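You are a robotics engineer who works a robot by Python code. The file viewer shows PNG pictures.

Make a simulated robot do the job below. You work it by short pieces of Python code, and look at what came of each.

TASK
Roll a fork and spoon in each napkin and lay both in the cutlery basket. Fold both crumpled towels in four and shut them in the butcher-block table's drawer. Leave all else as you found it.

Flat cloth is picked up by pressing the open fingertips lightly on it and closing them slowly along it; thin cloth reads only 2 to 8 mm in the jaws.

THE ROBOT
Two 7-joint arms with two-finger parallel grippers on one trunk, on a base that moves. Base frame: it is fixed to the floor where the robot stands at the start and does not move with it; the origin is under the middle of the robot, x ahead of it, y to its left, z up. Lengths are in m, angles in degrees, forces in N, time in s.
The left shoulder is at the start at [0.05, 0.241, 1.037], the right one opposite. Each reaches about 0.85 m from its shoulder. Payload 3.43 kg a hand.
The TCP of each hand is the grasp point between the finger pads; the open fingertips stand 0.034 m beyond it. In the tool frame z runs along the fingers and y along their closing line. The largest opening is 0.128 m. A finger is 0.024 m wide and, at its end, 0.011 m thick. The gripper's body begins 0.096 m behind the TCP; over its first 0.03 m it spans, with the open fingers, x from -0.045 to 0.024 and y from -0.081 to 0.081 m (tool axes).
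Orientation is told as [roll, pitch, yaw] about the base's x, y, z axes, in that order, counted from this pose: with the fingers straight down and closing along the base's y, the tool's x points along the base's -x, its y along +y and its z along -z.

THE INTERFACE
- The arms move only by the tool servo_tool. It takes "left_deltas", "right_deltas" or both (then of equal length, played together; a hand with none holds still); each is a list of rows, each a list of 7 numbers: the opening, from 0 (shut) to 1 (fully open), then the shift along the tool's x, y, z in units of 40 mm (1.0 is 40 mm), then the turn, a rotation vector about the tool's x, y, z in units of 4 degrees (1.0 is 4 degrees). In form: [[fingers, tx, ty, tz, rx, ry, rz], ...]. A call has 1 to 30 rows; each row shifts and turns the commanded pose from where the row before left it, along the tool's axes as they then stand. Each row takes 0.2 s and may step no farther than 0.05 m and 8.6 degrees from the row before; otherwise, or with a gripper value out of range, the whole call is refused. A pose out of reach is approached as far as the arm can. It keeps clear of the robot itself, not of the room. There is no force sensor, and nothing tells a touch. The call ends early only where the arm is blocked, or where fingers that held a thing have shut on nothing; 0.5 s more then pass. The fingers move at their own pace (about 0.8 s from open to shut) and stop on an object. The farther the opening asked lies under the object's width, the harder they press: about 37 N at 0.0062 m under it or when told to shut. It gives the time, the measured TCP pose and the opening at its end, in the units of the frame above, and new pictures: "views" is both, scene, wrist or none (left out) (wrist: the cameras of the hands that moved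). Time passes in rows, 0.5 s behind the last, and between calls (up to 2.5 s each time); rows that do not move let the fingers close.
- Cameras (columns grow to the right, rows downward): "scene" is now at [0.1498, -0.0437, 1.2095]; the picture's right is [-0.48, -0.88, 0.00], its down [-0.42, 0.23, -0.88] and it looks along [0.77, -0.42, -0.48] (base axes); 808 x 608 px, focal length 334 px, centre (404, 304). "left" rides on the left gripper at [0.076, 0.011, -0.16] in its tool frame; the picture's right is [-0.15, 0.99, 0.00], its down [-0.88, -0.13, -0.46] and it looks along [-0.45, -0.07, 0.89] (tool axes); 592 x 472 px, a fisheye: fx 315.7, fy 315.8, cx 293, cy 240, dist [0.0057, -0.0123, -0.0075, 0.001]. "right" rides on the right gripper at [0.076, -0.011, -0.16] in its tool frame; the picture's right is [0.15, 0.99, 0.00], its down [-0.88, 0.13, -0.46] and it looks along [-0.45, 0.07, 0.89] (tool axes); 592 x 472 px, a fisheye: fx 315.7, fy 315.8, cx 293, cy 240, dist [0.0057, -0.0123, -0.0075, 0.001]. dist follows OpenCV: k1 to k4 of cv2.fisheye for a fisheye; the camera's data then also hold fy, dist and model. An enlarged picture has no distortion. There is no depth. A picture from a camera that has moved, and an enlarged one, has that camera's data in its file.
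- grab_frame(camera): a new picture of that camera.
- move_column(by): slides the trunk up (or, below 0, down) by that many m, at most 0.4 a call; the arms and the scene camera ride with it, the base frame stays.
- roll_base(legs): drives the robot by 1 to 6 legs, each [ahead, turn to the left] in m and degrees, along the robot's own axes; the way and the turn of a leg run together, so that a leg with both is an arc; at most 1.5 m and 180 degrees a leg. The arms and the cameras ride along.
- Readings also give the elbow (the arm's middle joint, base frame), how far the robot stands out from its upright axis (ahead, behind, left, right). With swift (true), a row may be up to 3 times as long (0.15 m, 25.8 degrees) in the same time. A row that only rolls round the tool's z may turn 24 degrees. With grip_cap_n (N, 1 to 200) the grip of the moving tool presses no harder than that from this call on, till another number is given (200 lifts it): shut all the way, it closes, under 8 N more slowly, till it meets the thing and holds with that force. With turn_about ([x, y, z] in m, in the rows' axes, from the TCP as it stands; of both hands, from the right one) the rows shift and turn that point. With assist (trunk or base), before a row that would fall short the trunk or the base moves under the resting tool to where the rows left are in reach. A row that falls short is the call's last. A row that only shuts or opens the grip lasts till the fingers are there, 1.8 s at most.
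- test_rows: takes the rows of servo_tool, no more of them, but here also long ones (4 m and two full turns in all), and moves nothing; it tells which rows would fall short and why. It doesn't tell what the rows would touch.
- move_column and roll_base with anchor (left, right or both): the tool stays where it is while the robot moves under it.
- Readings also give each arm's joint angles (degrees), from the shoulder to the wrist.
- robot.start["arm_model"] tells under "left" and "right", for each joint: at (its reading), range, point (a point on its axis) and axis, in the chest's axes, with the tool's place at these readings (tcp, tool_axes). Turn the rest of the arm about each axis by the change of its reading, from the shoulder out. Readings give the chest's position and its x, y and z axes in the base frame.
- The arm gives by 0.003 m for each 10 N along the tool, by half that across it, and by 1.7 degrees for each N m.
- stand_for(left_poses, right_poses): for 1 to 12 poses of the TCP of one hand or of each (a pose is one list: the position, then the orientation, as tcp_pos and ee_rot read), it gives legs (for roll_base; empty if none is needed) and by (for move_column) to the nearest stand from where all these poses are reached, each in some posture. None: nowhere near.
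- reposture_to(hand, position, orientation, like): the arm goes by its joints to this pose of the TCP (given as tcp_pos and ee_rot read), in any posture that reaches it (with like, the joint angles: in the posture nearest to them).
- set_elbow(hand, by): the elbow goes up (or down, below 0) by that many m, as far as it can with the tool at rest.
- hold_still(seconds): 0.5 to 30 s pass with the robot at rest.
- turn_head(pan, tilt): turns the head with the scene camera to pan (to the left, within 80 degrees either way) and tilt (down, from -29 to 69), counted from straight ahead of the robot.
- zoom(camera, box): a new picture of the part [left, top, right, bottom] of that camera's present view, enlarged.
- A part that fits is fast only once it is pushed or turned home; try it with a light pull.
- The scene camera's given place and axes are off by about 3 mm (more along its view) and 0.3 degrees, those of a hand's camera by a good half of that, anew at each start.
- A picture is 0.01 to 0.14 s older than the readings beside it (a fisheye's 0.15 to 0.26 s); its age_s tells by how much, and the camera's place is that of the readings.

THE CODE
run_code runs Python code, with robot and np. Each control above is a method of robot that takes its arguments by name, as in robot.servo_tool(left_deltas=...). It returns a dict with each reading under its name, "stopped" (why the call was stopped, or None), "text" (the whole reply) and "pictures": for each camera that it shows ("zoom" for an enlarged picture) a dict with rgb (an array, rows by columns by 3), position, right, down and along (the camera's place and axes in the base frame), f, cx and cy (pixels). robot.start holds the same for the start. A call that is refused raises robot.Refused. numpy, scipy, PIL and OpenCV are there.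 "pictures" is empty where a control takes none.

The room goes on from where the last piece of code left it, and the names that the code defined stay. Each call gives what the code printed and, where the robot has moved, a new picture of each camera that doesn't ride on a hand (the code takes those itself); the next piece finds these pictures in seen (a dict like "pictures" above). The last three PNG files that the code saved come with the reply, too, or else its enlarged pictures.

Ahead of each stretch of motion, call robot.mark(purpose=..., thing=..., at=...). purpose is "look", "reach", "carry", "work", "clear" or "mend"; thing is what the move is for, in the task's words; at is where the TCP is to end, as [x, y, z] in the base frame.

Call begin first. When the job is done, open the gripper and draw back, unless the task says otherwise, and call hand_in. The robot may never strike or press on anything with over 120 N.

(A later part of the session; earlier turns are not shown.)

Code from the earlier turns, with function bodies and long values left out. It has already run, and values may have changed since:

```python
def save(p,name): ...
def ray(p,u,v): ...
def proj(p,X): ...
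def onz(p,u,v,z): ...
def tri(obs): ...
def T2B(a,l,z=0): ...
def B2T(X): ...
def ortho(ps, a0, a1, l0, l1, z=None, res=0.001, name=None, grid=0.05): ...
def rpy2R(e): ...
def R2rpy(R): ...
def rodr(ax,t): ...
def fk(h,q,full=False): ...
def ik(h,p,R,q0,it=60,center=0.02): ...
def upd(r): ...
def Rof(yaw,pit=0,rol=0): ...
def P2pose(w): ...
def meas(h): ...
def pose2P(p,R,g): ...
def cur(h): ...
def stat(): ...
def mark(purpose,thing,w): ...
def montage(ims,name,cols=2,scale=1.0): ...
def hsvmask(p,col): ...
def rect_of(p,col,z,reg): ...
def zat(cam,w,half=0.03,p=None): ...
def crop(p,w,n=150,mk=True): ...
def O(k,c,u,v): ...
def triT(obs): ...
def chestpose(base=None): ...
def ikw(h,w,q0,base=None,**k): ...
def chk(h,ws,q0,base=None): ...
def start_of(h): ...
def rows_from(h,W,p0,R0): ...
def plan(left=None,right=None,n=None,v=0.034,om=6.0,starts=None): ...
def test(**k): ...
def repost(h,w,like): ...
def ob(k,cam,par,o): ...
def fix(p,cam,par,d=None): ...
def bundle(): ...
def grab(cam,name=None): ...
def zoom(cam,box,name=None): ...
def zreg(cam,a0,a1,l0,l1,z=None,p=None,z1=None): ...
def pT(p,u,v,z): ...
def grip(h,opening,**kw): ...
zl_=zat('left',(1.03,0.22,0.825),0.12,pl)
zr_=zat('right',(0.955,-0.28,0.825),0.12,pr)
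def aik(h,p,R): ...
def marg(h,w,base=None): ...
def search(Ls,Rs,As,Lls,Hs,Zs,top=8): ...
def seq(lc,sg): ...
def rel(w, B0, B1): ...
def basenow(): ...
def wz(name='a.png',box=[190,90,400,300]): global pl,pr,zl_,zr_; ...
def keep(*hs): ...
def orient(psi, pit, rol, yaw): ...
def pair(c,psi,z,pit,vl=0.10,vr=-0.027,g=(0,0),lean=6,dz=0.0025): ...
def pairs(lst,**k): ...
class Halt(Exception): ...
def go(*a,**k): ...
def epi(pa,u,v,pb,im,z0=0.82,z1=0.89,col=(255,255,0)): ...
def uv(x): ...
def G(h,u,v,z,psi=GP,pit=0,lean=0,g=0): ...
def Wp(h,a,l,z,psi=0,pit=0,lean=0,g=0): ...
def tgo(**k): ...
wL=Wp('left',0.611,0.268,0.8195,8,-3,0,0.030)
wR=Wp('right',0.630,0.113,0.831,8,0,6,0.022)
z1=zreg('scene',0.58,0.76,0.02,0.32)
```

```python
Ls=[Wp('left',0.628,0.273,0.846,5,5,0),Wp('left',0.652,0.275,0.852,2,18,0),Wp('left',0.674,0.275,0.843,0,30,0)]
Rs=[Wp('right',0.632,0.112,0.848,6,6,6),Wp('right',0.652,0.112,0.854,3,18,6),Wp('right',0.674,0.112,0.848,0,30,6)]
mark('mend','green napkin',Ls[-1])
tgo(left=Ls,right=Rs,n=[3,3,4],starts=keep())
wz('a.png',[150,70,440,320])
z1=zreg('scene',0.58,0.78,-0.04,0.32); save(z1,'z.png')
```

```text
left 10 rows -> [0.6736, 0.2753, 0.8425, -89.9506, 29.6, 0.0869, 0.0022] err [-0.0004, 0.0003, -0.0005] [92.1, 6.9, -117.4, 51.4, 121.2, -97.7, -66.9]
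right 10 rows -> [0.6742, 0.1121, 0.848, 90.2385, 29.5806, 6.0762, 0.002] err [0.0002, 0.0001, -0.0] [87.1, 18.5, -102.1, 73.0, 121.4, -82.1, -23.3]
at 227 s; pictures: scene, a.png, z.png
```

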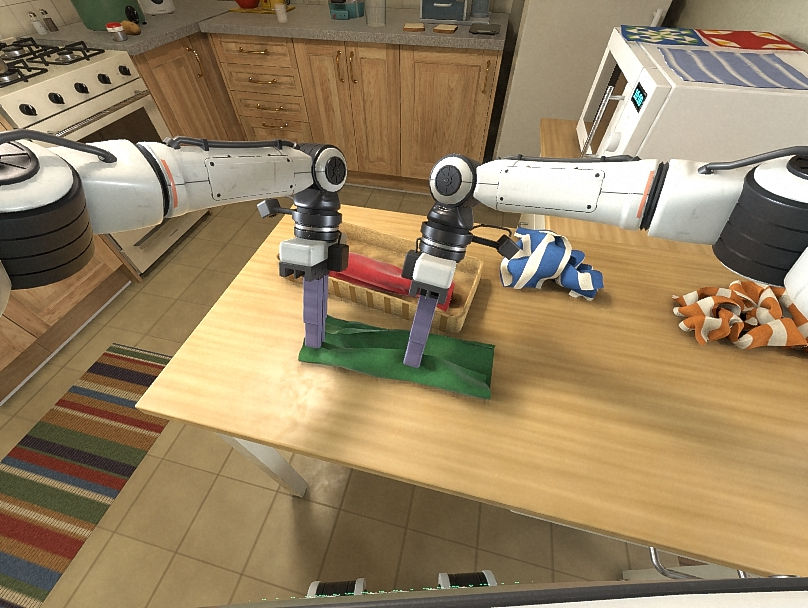

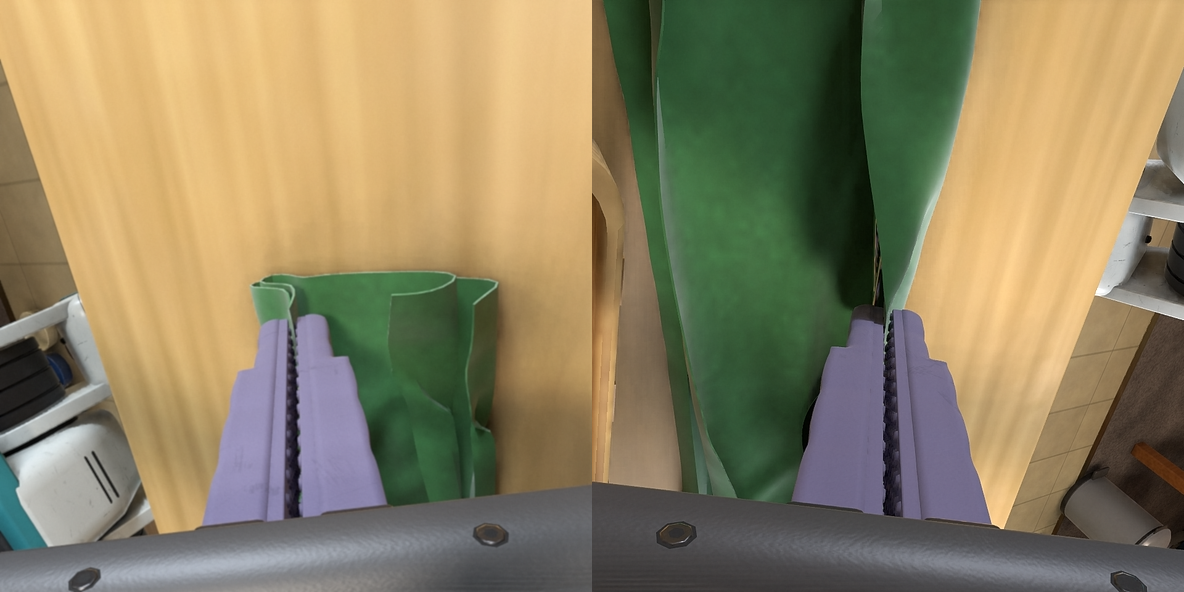

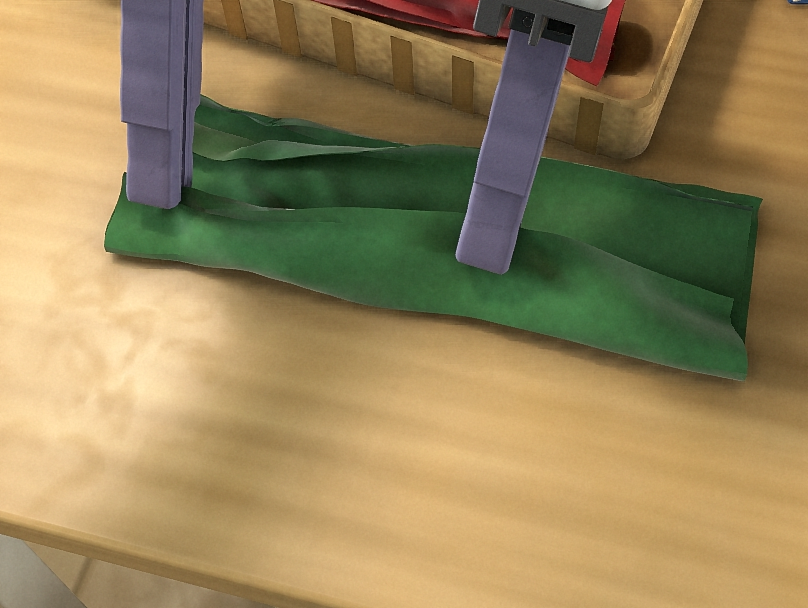

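```python
ortho([z1],0.60,0.80,-0.05,0.33,z=0.822,res=0.0004,name='o.png',grid=0.02)
pl=grab('left'); pr=grab('right')
montage([pl['rgb'],pr['rgb']],'w.png',2)
```

```text
at 227 s; pictures: o.png, w.png
```

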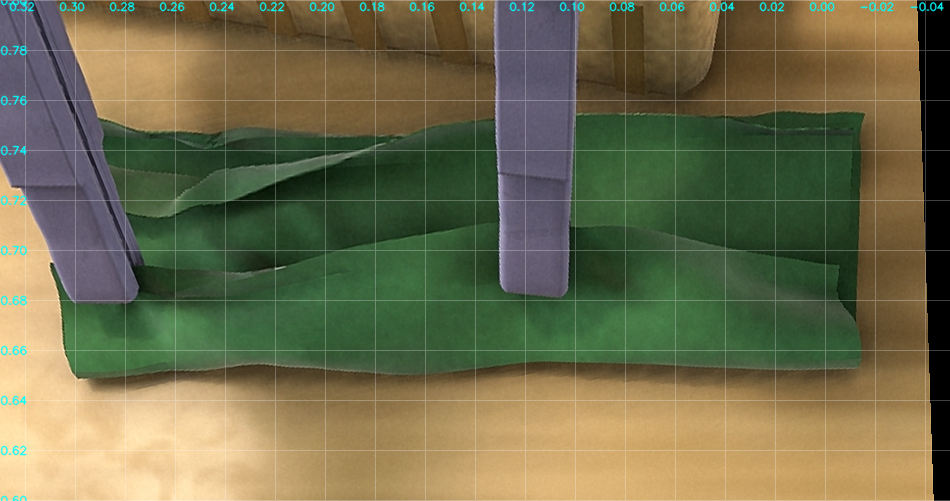

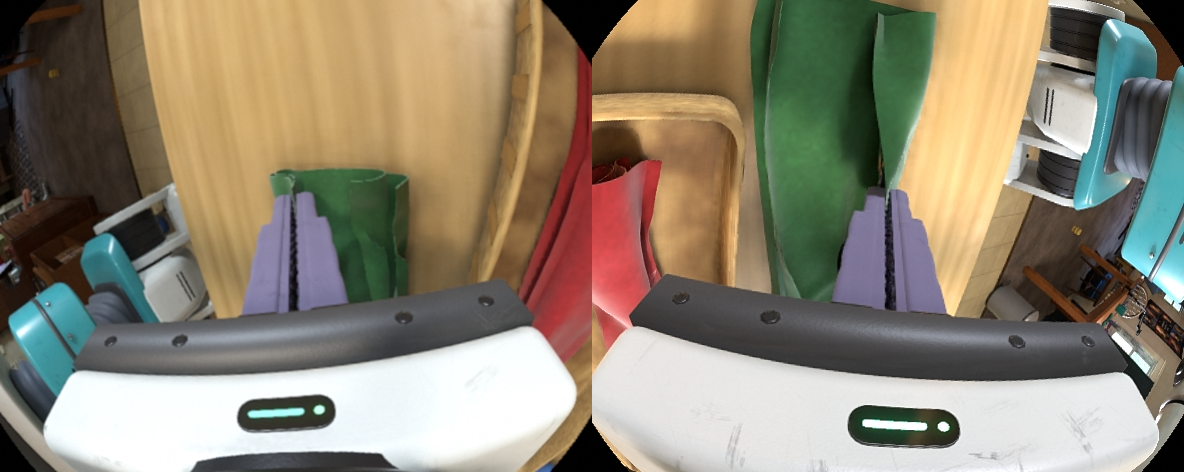

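```python
mark('mend','green napkin',[0.70,0.27,0.85])
tgo(left=[Wp('left',0.684,0.275,0.833,0,32,0)],right=[Wp('right',0.682,0.111,0.844,0,32,6)],n=[3],starts=keep())
grip(['left','right'],0.014)
Ls=[Wp('left',0.697,0.275,0.832,0,15,0,0.014),Wp('left',0.706,0.273,0.829,0,3,0,0.016),Wp('left',0.708,0.270,0.856,0,3,0,0.02)]
Rs=[Wp('right',0.694,0.110,0.844,0,15,6,0.014),Wp('right',0.708,0.108,0.838,0,3,6,0.016),Wp('right',0.718,0.095,0.862,0,3,6,0.02)]
tgo(left=Ls,right=Rs,n=[3,3,3],starts=keep())
wz('a.png',[150,70,440,320])
z1=zreg('scene',0.58,0.78,-0.04,0.32); save(z1,'z.png')
```

```text
left 3 rows -> [0.6834, 0.2752, 0.8329, -89.9868, 31.5994, -0.3603, 0.0022] err [-0.0006, 0.0002, -0.0001] [88.4, 2.0, -117.5, 39.8, 121.0, -101.6, -72.1]
right 3 rows -> [0.681, 0.1111, 0.8447, 90.2485, 31.7743, 6.083, 0.002] err [-0.001, 0.0001, 0.0007] [85.6, 17.2, -101.4, 68.0, 122.6, -84.6, -26.5]
grip [0.014, 0.014]
left 9 rows -> [0.7077, 0.2711, 0.8556, -90.0, 2.9, 0.0, 0.0211] err [-0.0003, 0.0011, -0.0004] [104.2, 21.0, -119.2, 85.3, 108.5, -70.1, -49.5]
right 9 rows -> [0.7174, 0.0945, 0.8622, 90.1785, 2.704, 5.8982, 0.0182] err [-0.0006, -0.0005, 0.0002] [99.2, 24.7, -108.8, 96.6, 100.2, -68.6, -5.2]
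at 231 s; pictures: scene, a.png, z.png
```

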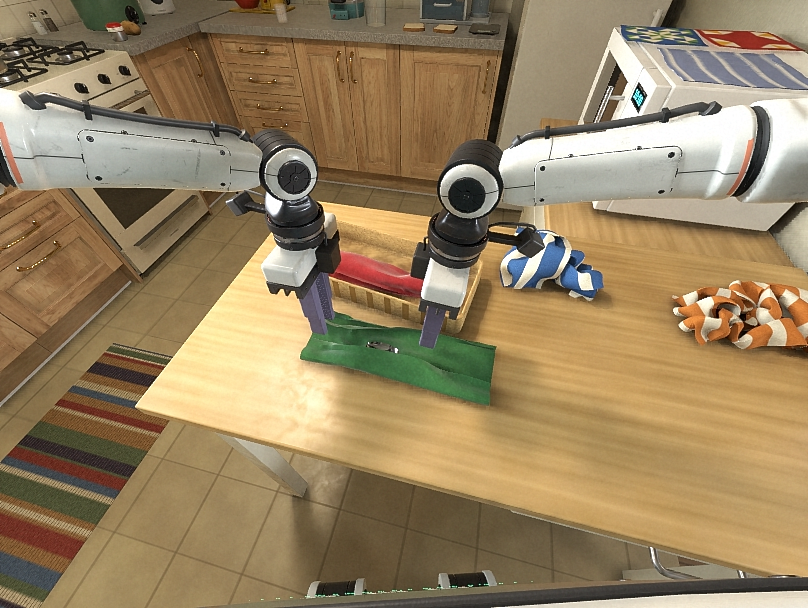

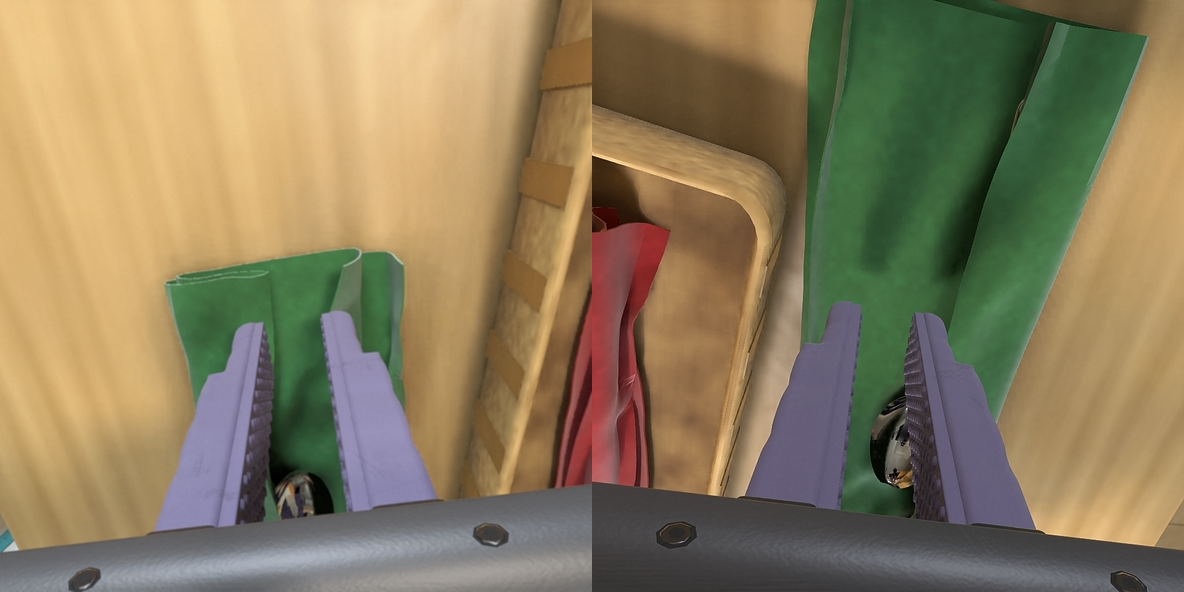

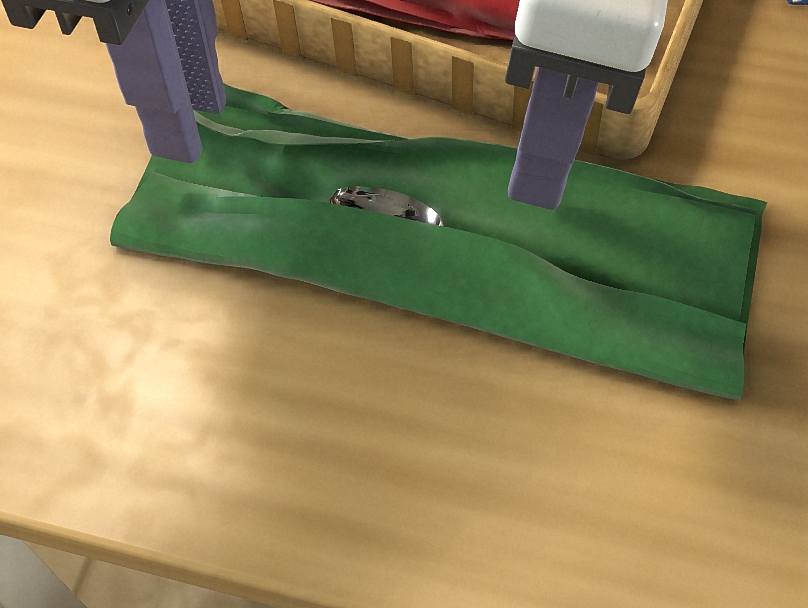

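```python
ortho([z1],0.60,0.80,-0.05,0.33,z=0.822,res=0.0004,name='o.png',grid=0.02)
ortho([zl_],0.62,0.80,0.14,0.33,z=0.822,res=0.0003,name='b.png',grid=0.02)
ortho([zr_,pr],0.62,0.80,-0.04,0.16,z=0.822,res=0.0003,name='c.png',grid=0.02)
```

```text
at 231 s; pictures: o.png, b.png, c.png
```

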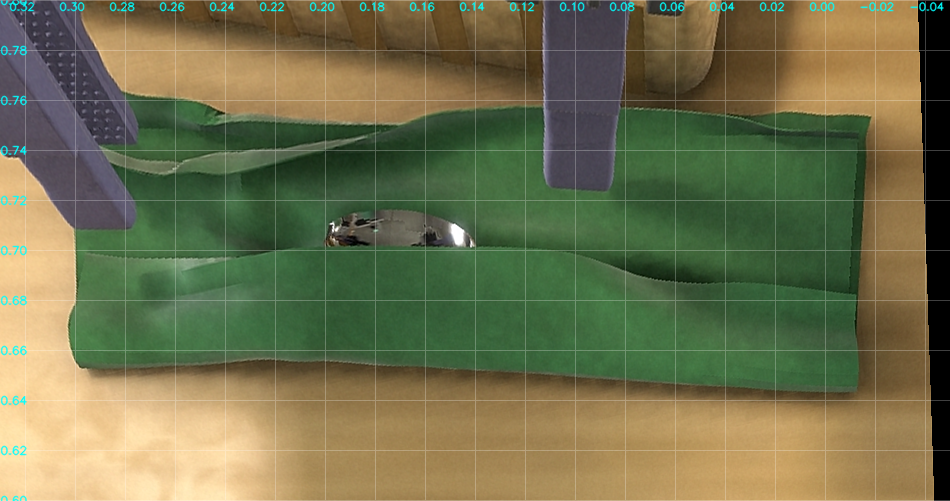

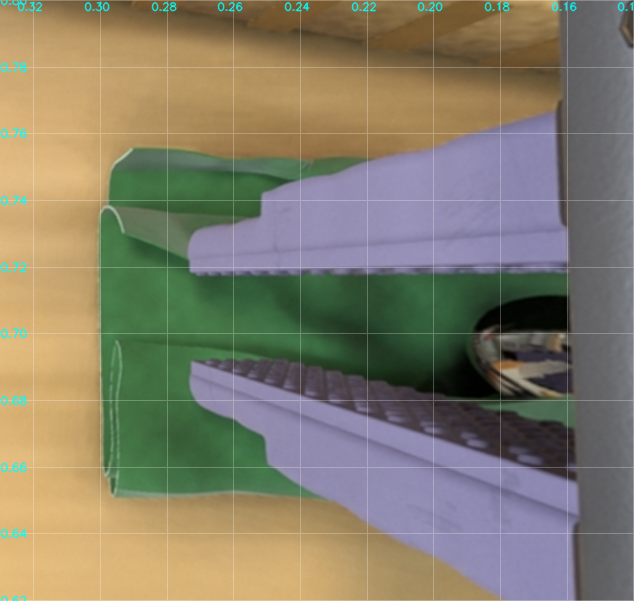

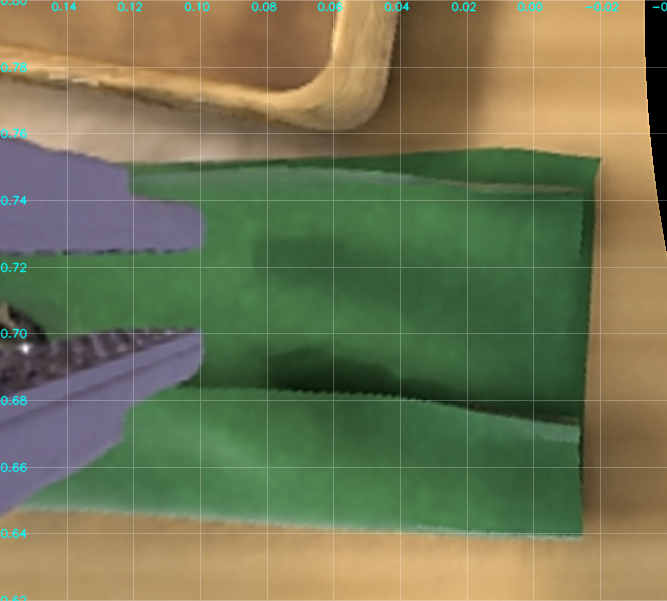

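```python
Ls=[Wp('left',0.726,0.260,0.860,0,4,0,0.04),Wp('left',0.739,0.252,0.850,0,5,0,0.052)]
Rs=[Wp('right',0.721,0.022,0.864,0,3,8,0.028),Wp('right',0.748,0.008,0.842,0,3,6,0.036)]
mark('mend','green napkin',Rs[-1])
tgo(left=Ls,right=Rs,n=[3,3])
wz('a.png',[170,80,420,310])
```

```text
left 6 rows -> [0.7393, 0.2512, 0.8503, -90.1167, 4.9004, -0.1907, 0.052] err [0.0003, -0.0008, 0.0003] [100.2, 13.4, -116.9, 71.9, 111.2, -74.3, -54.4]
right 6 rows -> [0.7479, 0.0079, 0.8417, 90.2253, 3.1066, 5.9966, 0.0362] err [-0.0001, -0.0001, -0.0003] [98.2, 38.6, -111.5, 100.4, 98.3, -67.7, -15.4]
at 233 s; pictures: scene, a.png
```

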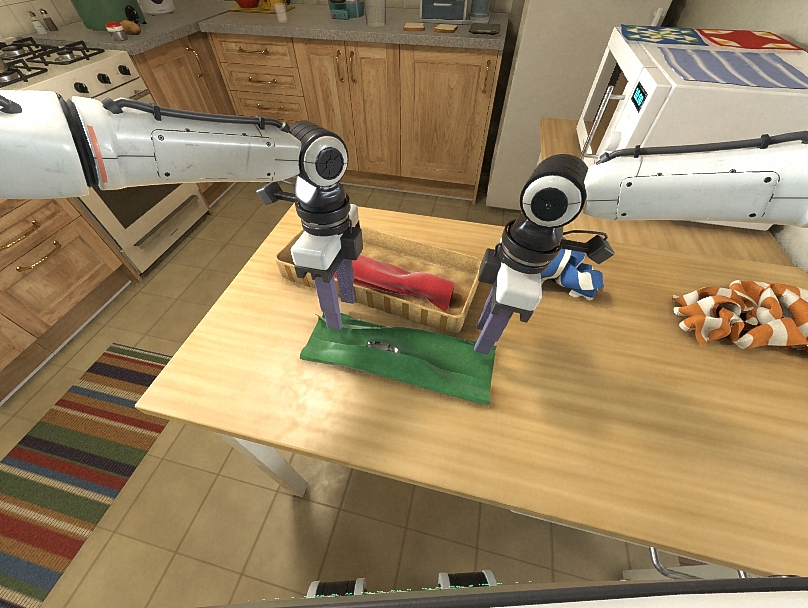

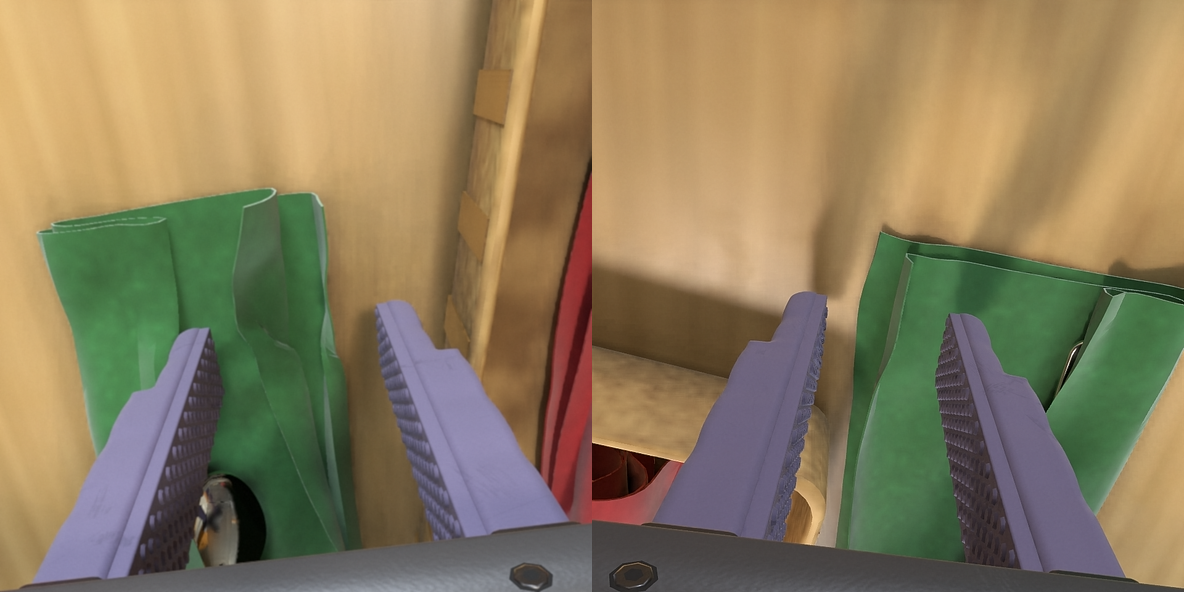

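```python
go(left=[Wp('left',0.739,0.252,0.8232,0,5,0,0.052)],right=[Wp('right',0.747,0.008,0.8208,0,3,4,0.036)],n=[3],starts=keep())
go(left=[Wp('left',0.746,0.252,0.8215,0,5,0,0.02),Wp('left',0.745,0.252,0.8195,0,4,0,0.0)],
   right=[Wp('right',0.742,0.008,0.8198,0,3,4,0.016),Wp('right',0.738,0.008,0.8194,0,3,4,0.0)],n=[4,4],starts=keep())
grip(['left','right'],0)
wz('a.png',[170,80,420,310])
z1=zreg('scene',0.58,0.78,-0.04,0.32); save(z1,'z.png')
```

```text
left 3 rows -> [0.7393, 0.2518, 0.8236, -90.0167, 4.8, -0.1993, 0.052] err [0.0003, -0.0002, 0.0004] [98.0, 12.6, -118.9, 70.8, 110.6, -71.4, -54.7]
right 3 rows -> [0.7471, 0.0079, 0.8224, 90.0147, 2.9934, 4.1048, 0.0362] err [0.0001, -0.0001, 0.0016] [96.4, 36.5, -112.5, 98.9, 96.5, -67.5, -14.2]
left 8 rows -> [0.7455, 0.2512, 0.8213, -90.0998, 3.7, 0.0065, 0.0023] err [0.0005, -0.0008, 0.0018] [97.5, 12.2, -118.9, 70.2, 109.6, -70.4, -54.5]
right 8 rows -> [0.739, 0.009, 0.8222, 89.8953, 2.7859, 4.0099, 0.0022] err [0.001, 0.001, 0.0028] [97.1, 36.3, -113.7, 100.6, 96.1, -66.5, -12.3]
grip [0.0023, 0.0022]
at 236 s; pictures: scene, a.png, z.png
```

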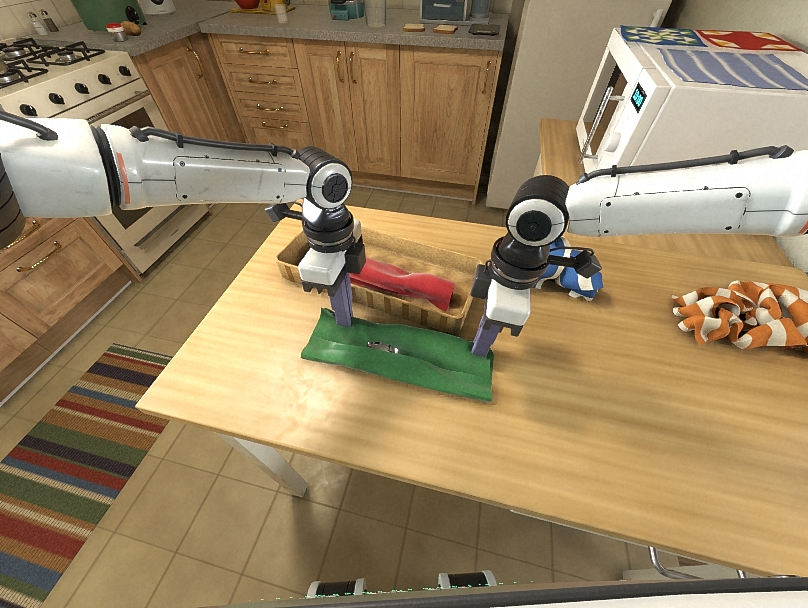

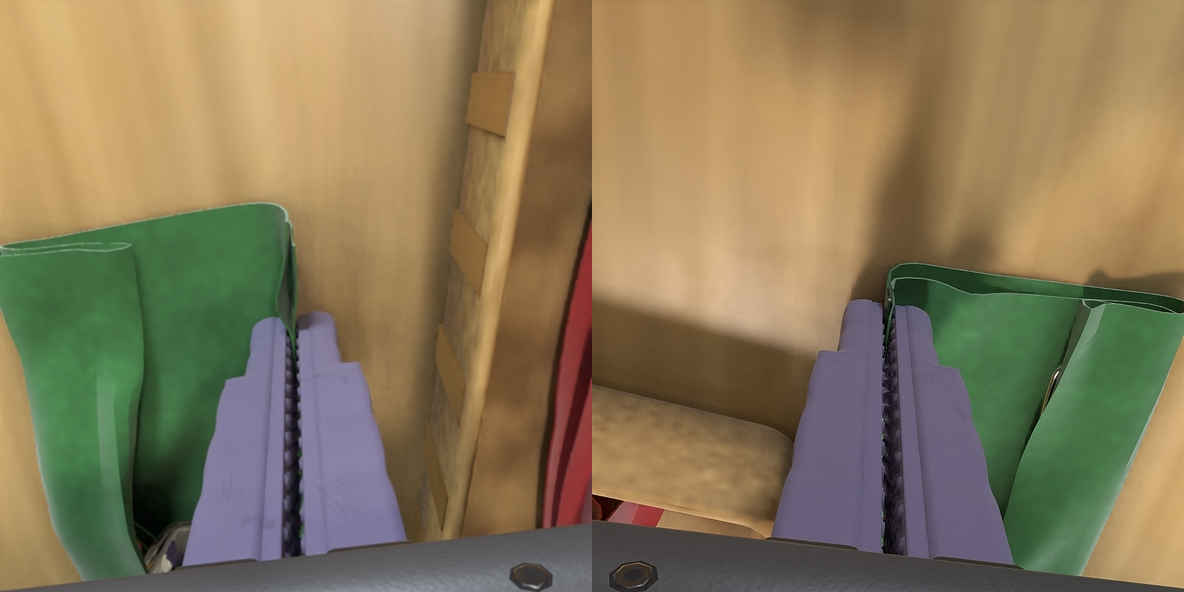

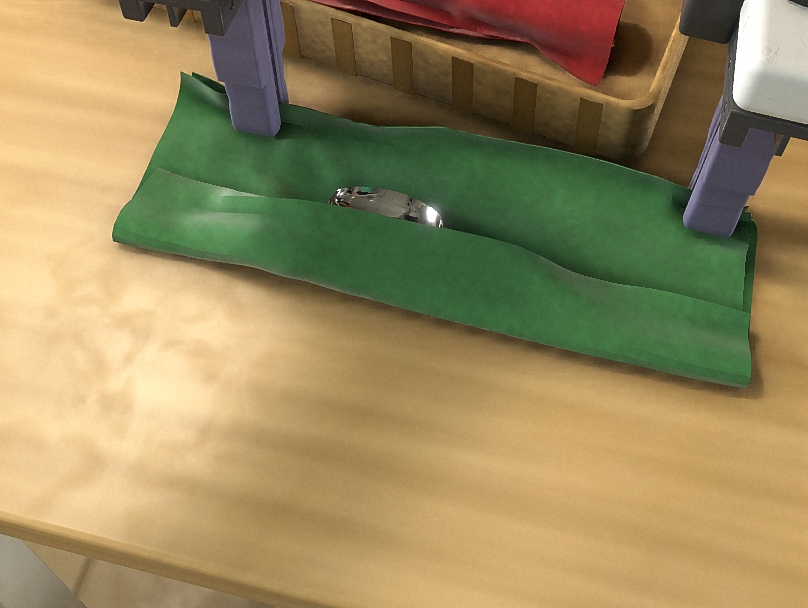

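```python
Ls=[Wp('left',0.733,0.254,0.848,0,-2,0),Wp('left',0.705,0.255,0.860,0,-12,0),Wp('left',0.675,0.255,0.857,0,-22,0)]
Rs=[Wp('right',0.730,0.007,0.845,0,-2,4),Wp('right',0.703,0.006,0.856,0,-12,4),Wp('right',0.675,0.006,0.852,0,-22,4)]
Le=Wp('left',0.648,0.255,0.842,0,-32,0); Re=Wp('right',0.648,0.006,0.838,0,-32,4)
test(left=Ls+[Le],right=Rs+[Re],starts=keep())
print([marg('right',w)[0] for w in Rs+[Re]],[marg('left',w)[0] for w in Ls+[Le]])
```

```text
8 rows: every row is in reach
[np.float64(35.31792476549238), np.float64(20.614445140808556), np.float64(9.366408711870918), np.float64(-0.3488039701984552)] [np.float64(38.61528010907162), np.float64(39.41546993964131), np.float64(22.521491215049096), np.float64(10.272841393122889)]
at 236 s; pictures: scene
```

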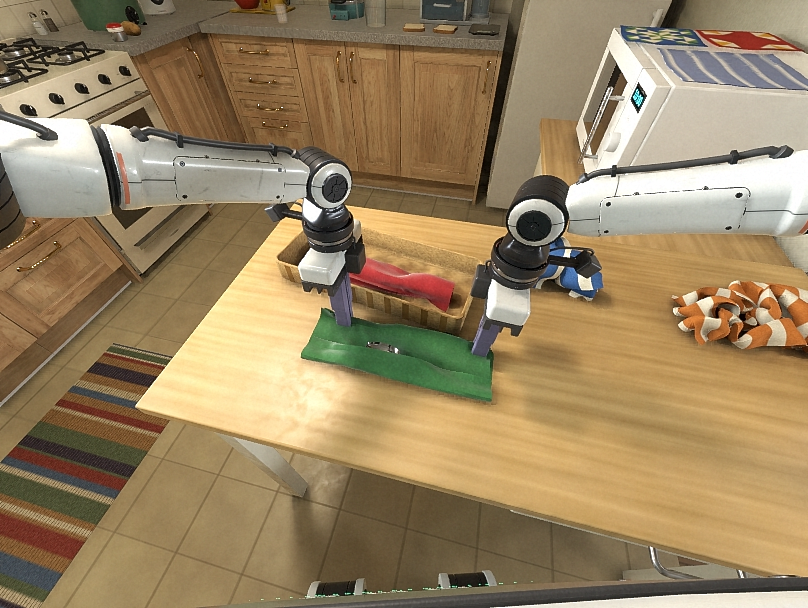

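```python
mark('mend','green napkin',Ls[-1])
go(left=Ls,right=Rs,n=[3,3,3],starts=keep())
wz('a.png',[150,70,440,320])
z1=zreg('scene',0.58,0.78,-0.04,0.32); save(z1,'z.png')
```

```text
left 9 rows -> [0.6747, 0.2545, 0.8573, -89.7018, -22.1011, -0.2027, 0.0023] err [-0.0003, -0.0005, 0.0003] [110.9, 32.4, -125.9, 121.8, 68.1, -53.9, -9.2]
right 9 rows -> [0.6752, 0.0069, 0.8522, 90.02, -21.7509, 3.9921, 0.0022] err [0.0002, 0.0009, 0.0002] [103.8, 32.8, -119.1, 134.5, 61.0, -74.1, 33.2]
at 238 s; pictures: scene, a.png, z.png
```

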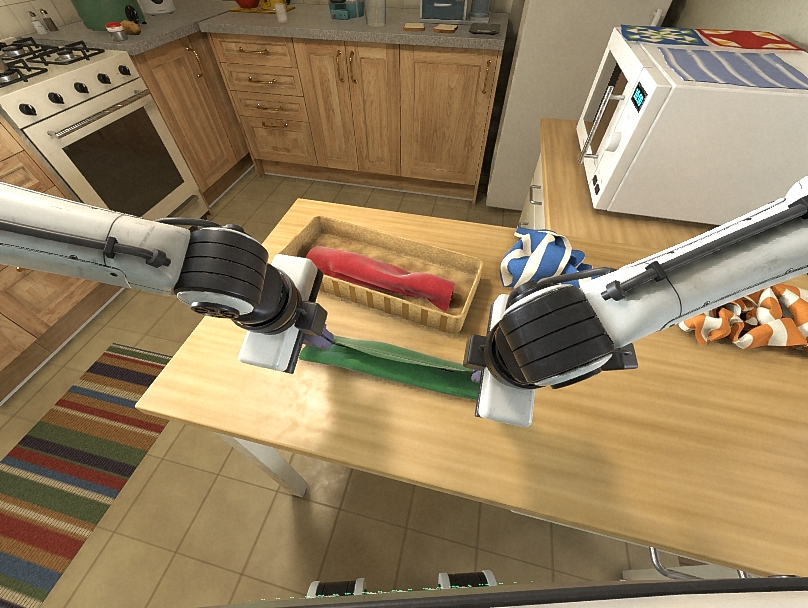

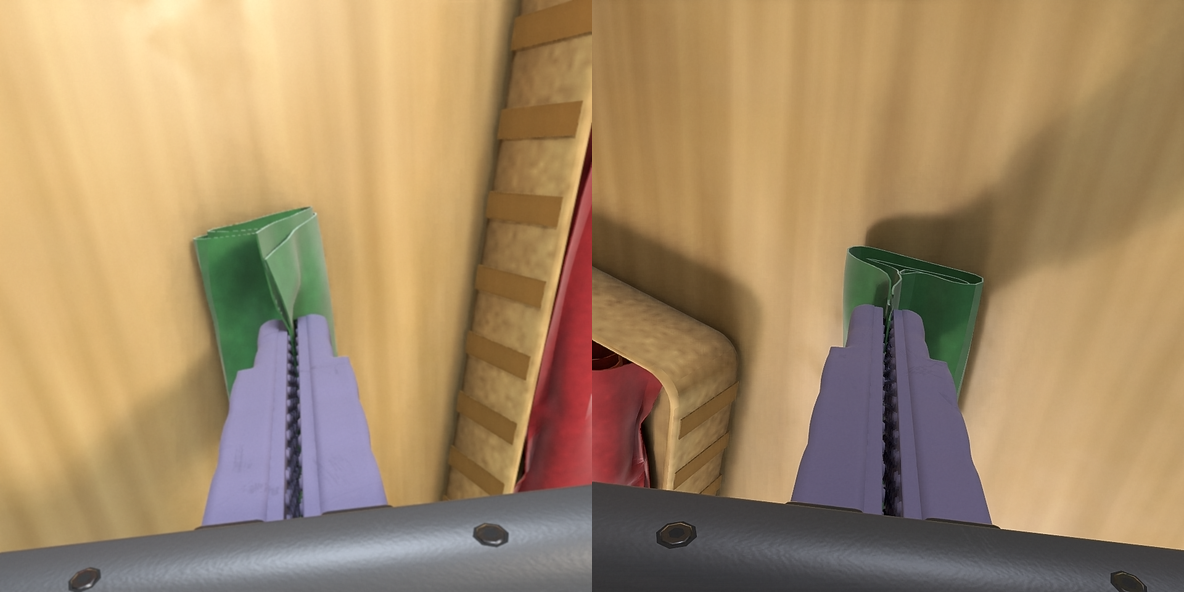

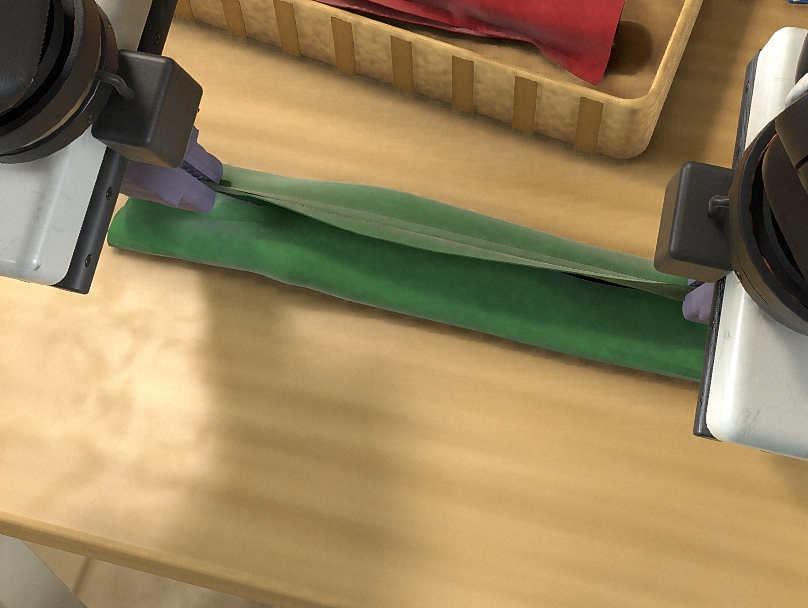

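```python
Ls=[Wp('left',0.660,0.257,0.847,0,-30,0),Wp('left',0.650,0.258,0.837,0,-34,0)]
Rs=[Wp('right',0.661,0.005,0.844,0,-28,4),Wp('right',0.652,0.004,0.836,0,-31,4)]
tgo(left=Ls,right=Rs,n=[3,3],starts=keep())
wz('a.png',[150,70,440,320])
z1=zreg('scene',0.58,0.78,-0.04,0.32); save(z1,'z.png')
ortho([z1],0.60,0.80,-0.05,0.33,z=0.822,res=0.0004,name='o.png',grid=0.02)
```

```text
left 6 rows -> [0.65, 0.2553, 0.8371, -89.8033, -34.0004, -0.4704, 0.0023] err [0.0, -0.0027, 0.0001] [100.5, 39.0, -126.9, 134.3, 35.4, -62.0, 8.6]
right 6 rows -> [0.6517, 0.0062, 0.8364, 90.0324, -30.7224, 4.4409, 0.0022] err [-0.0003, 0.0022, 0.0004] [97.9, 24.3, -123.3, 140.5, 45.9, -85.5, 49.7]
at 240 s; pictures: scene, a.png, z.png, o.png
```

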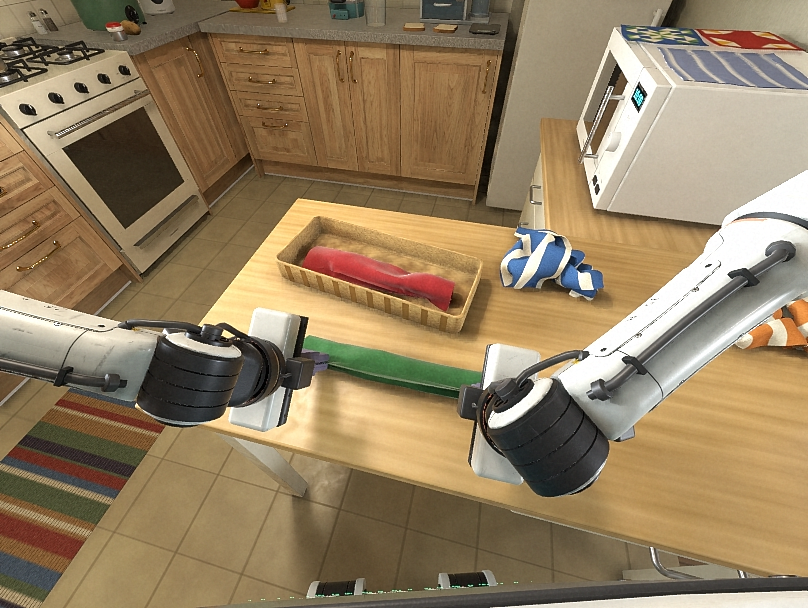

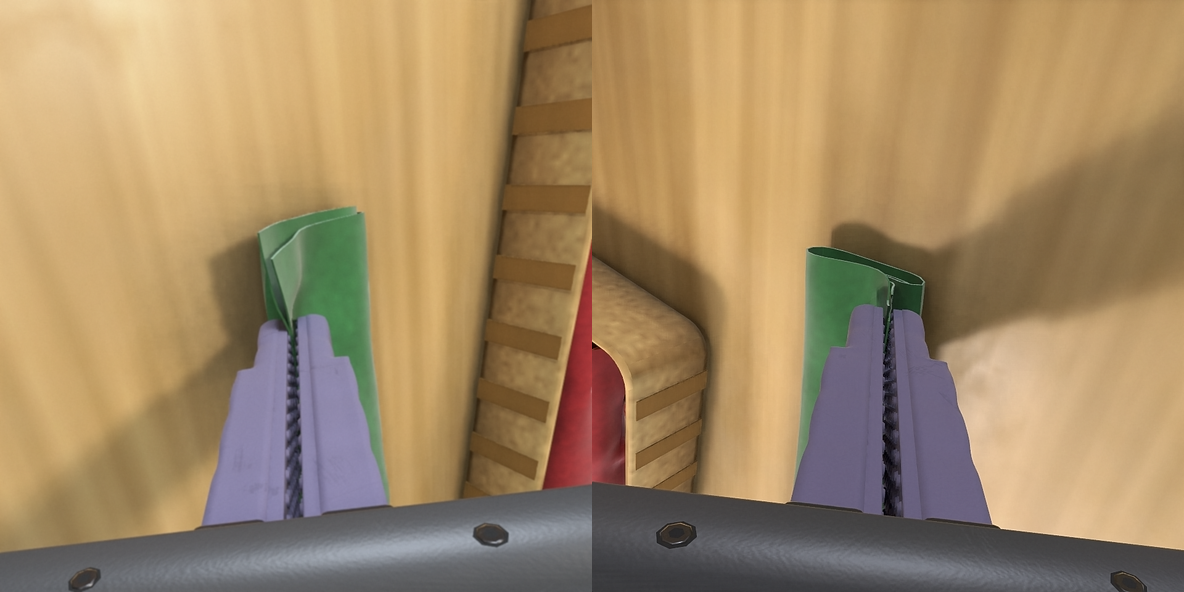

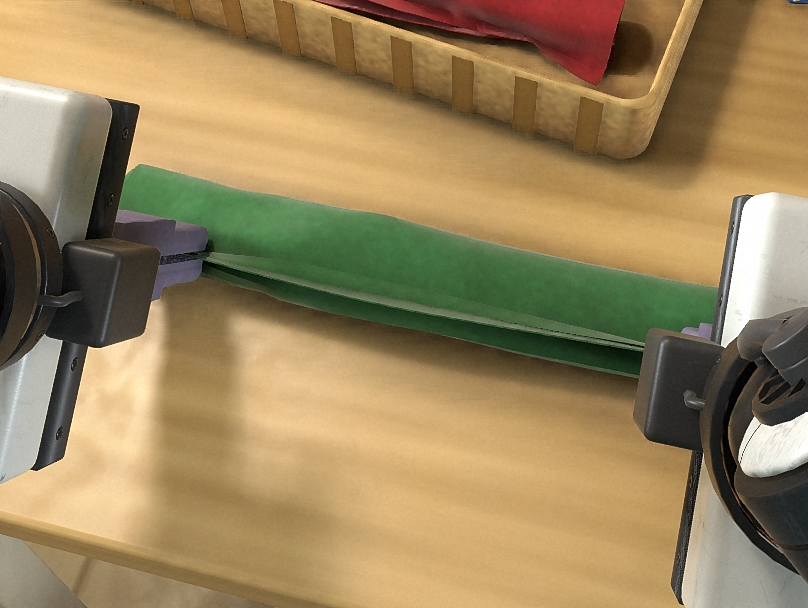

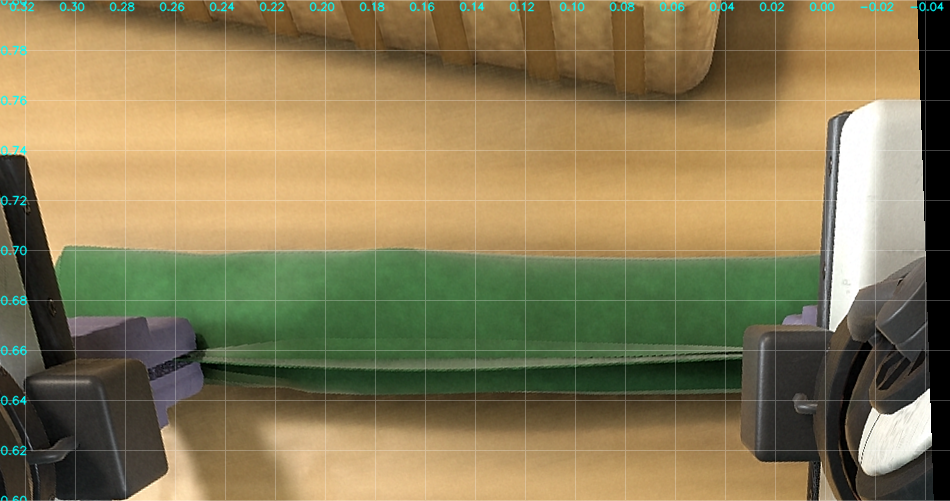

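```python
grip(['left','right'],0.014)
Ls=[Wp('left',0.636,0.254,0.834,0,-18,0,0.014),Wp('left',0.622,0.252,0.828,0,-3,0,0.014),Wp('left',0.618,0.250,0.845,0,4,0,0.02),Wp('left',0.640,0.250,0.872,0,14,0,0.06)]
Rs=[Wp('right',0.638,0.008,0.834,0,-16,4,0.014),Wp('right',0.622,0.010,0.829,0,-2,4,0.014),Wp('right',0.618,0.008,0.845,0,4,4,0.02),Wp('right',0.640,0.003,0.872,0,14,4,0.06)]
tgo(left=Ls,right=Rs,n=[3,3,2,3],starts=keep())
wz('a.png',[130,70,460,340])
z1=zreg('scene',0.58,0.78,-0.04,0.32); save(z1,'z.png')
ortho([z1],0.60,0.76,-0.05,0.33,z=0.826,res=0.0004,name='o.png',grid=0.02)
```

```text
grip [0.0142, 0.0142]
left 11 rows -> [0.6399, 0.2493, 0.8722, -90.1682, 13.7007, -0.2678, 0.0596] err [-0.0001, -0.0007, 0.0002] [104.7, 21.5, -116.6, 90.4, 114.8, -78.9, -46.2]
right 11 rows -> [0.6406, 0.0032, 0.8727, 89.9864, 14.1655, 4.0259, 0.0605] err [0.0006, 0.0002, 0.0007] [101.2, 40.4, -110.2, 112.7, 108.2, -72.2, -7.1]
at 248 s; pictures: scene, a.png, z.png, o.png
```

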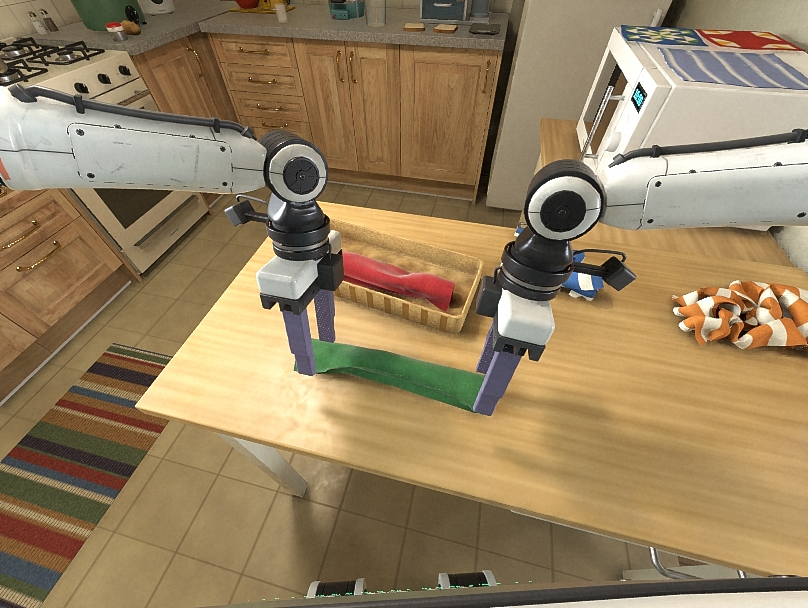

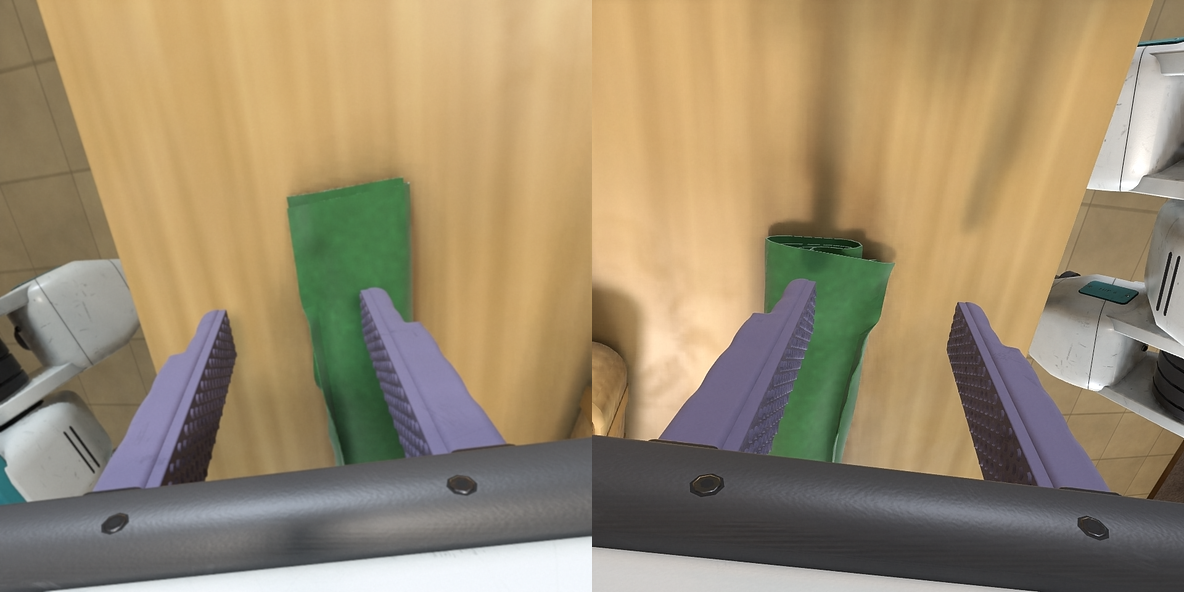

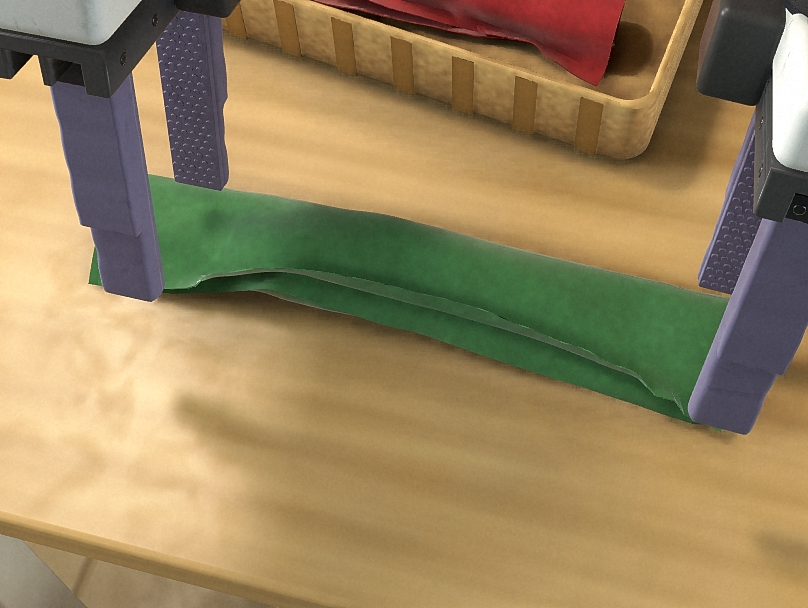

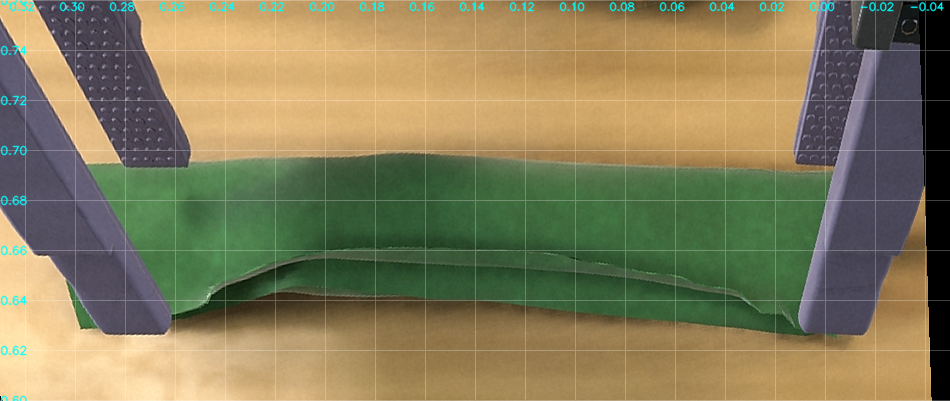

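```python
wL=Wp('left',0.662,0.246,0.8200,1,0,0,0.084); wR=Wp('right',0.656,0.000,0.8200,1,0,0,0.084)
mark('reach','green napkin roll',wR)
tgo(left=[Wp('left',0.660,0.247,0.850,1,3,0,0.084),wL],right=[Wp('right',0.655,0.001,0.850,1,3,1,0.084),wR],n=[3,3],starts=keep())
wz('b.png',[130,70,460,340])
go(left=[Wp('left',0.666,0.246,0.8192,1,0,0,0.04),Wp('left',0.668,0.246,0.8195,1,4,0,0.0)],
   right=[Wp('right',0.662,0.000,0.8192,1,0,0,0.04),Wp('right',0.664,0.000,0.8195,1,4,0,0.0)],n=[4,5],starts=keep())
grip(['left','right'],0)
wz('a.png',[130,70,460,340])
z1=zreg('scene',0.58,0.78,-0.04,0.32); save(z1,'z.png')
```

```text
left 6 rows -> [0.6621, 0.2453, 0.8201, -88.8, 0.1, -0.0021, 0.0839] err [0.0001, -0.0007, 0.0001] [103.2, 23.3, -121.5, 99.8, 98.7, -62.6, -34.1]
right 6 rows -> [0.6557, 0.0004, 0.8202, 91.0, 0.0017, 0.1, 0.0844] err [-0.0003, 0.0004, 0.0002] [100.4, 34.7, -117.6, 119.1, 87.0, -66.9, 8.2]
left 9 rows -> [0.6683, 0.2451, 0.821, -88.8144, 3.4951, -0.2728, 0.0079] err [0.0003, -0.0009, 0.0015] [101.5, 21.6, -119.9, 94.0, 103.1, -66.1, -39.1]
right 9 rows -> [0.6646, 0.0012, 0.8213, 91.0255, 4.0064, 0.3292, 0.007] err [0.0006, 0.0012, 0.0018] [99.2, 35.5, -116.1, 113.8, 93.0, -67.6, 0.5]
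grip [0.0079, 0.007]
at 253 s; pictures: scene, b.png, a.png, z.png
```

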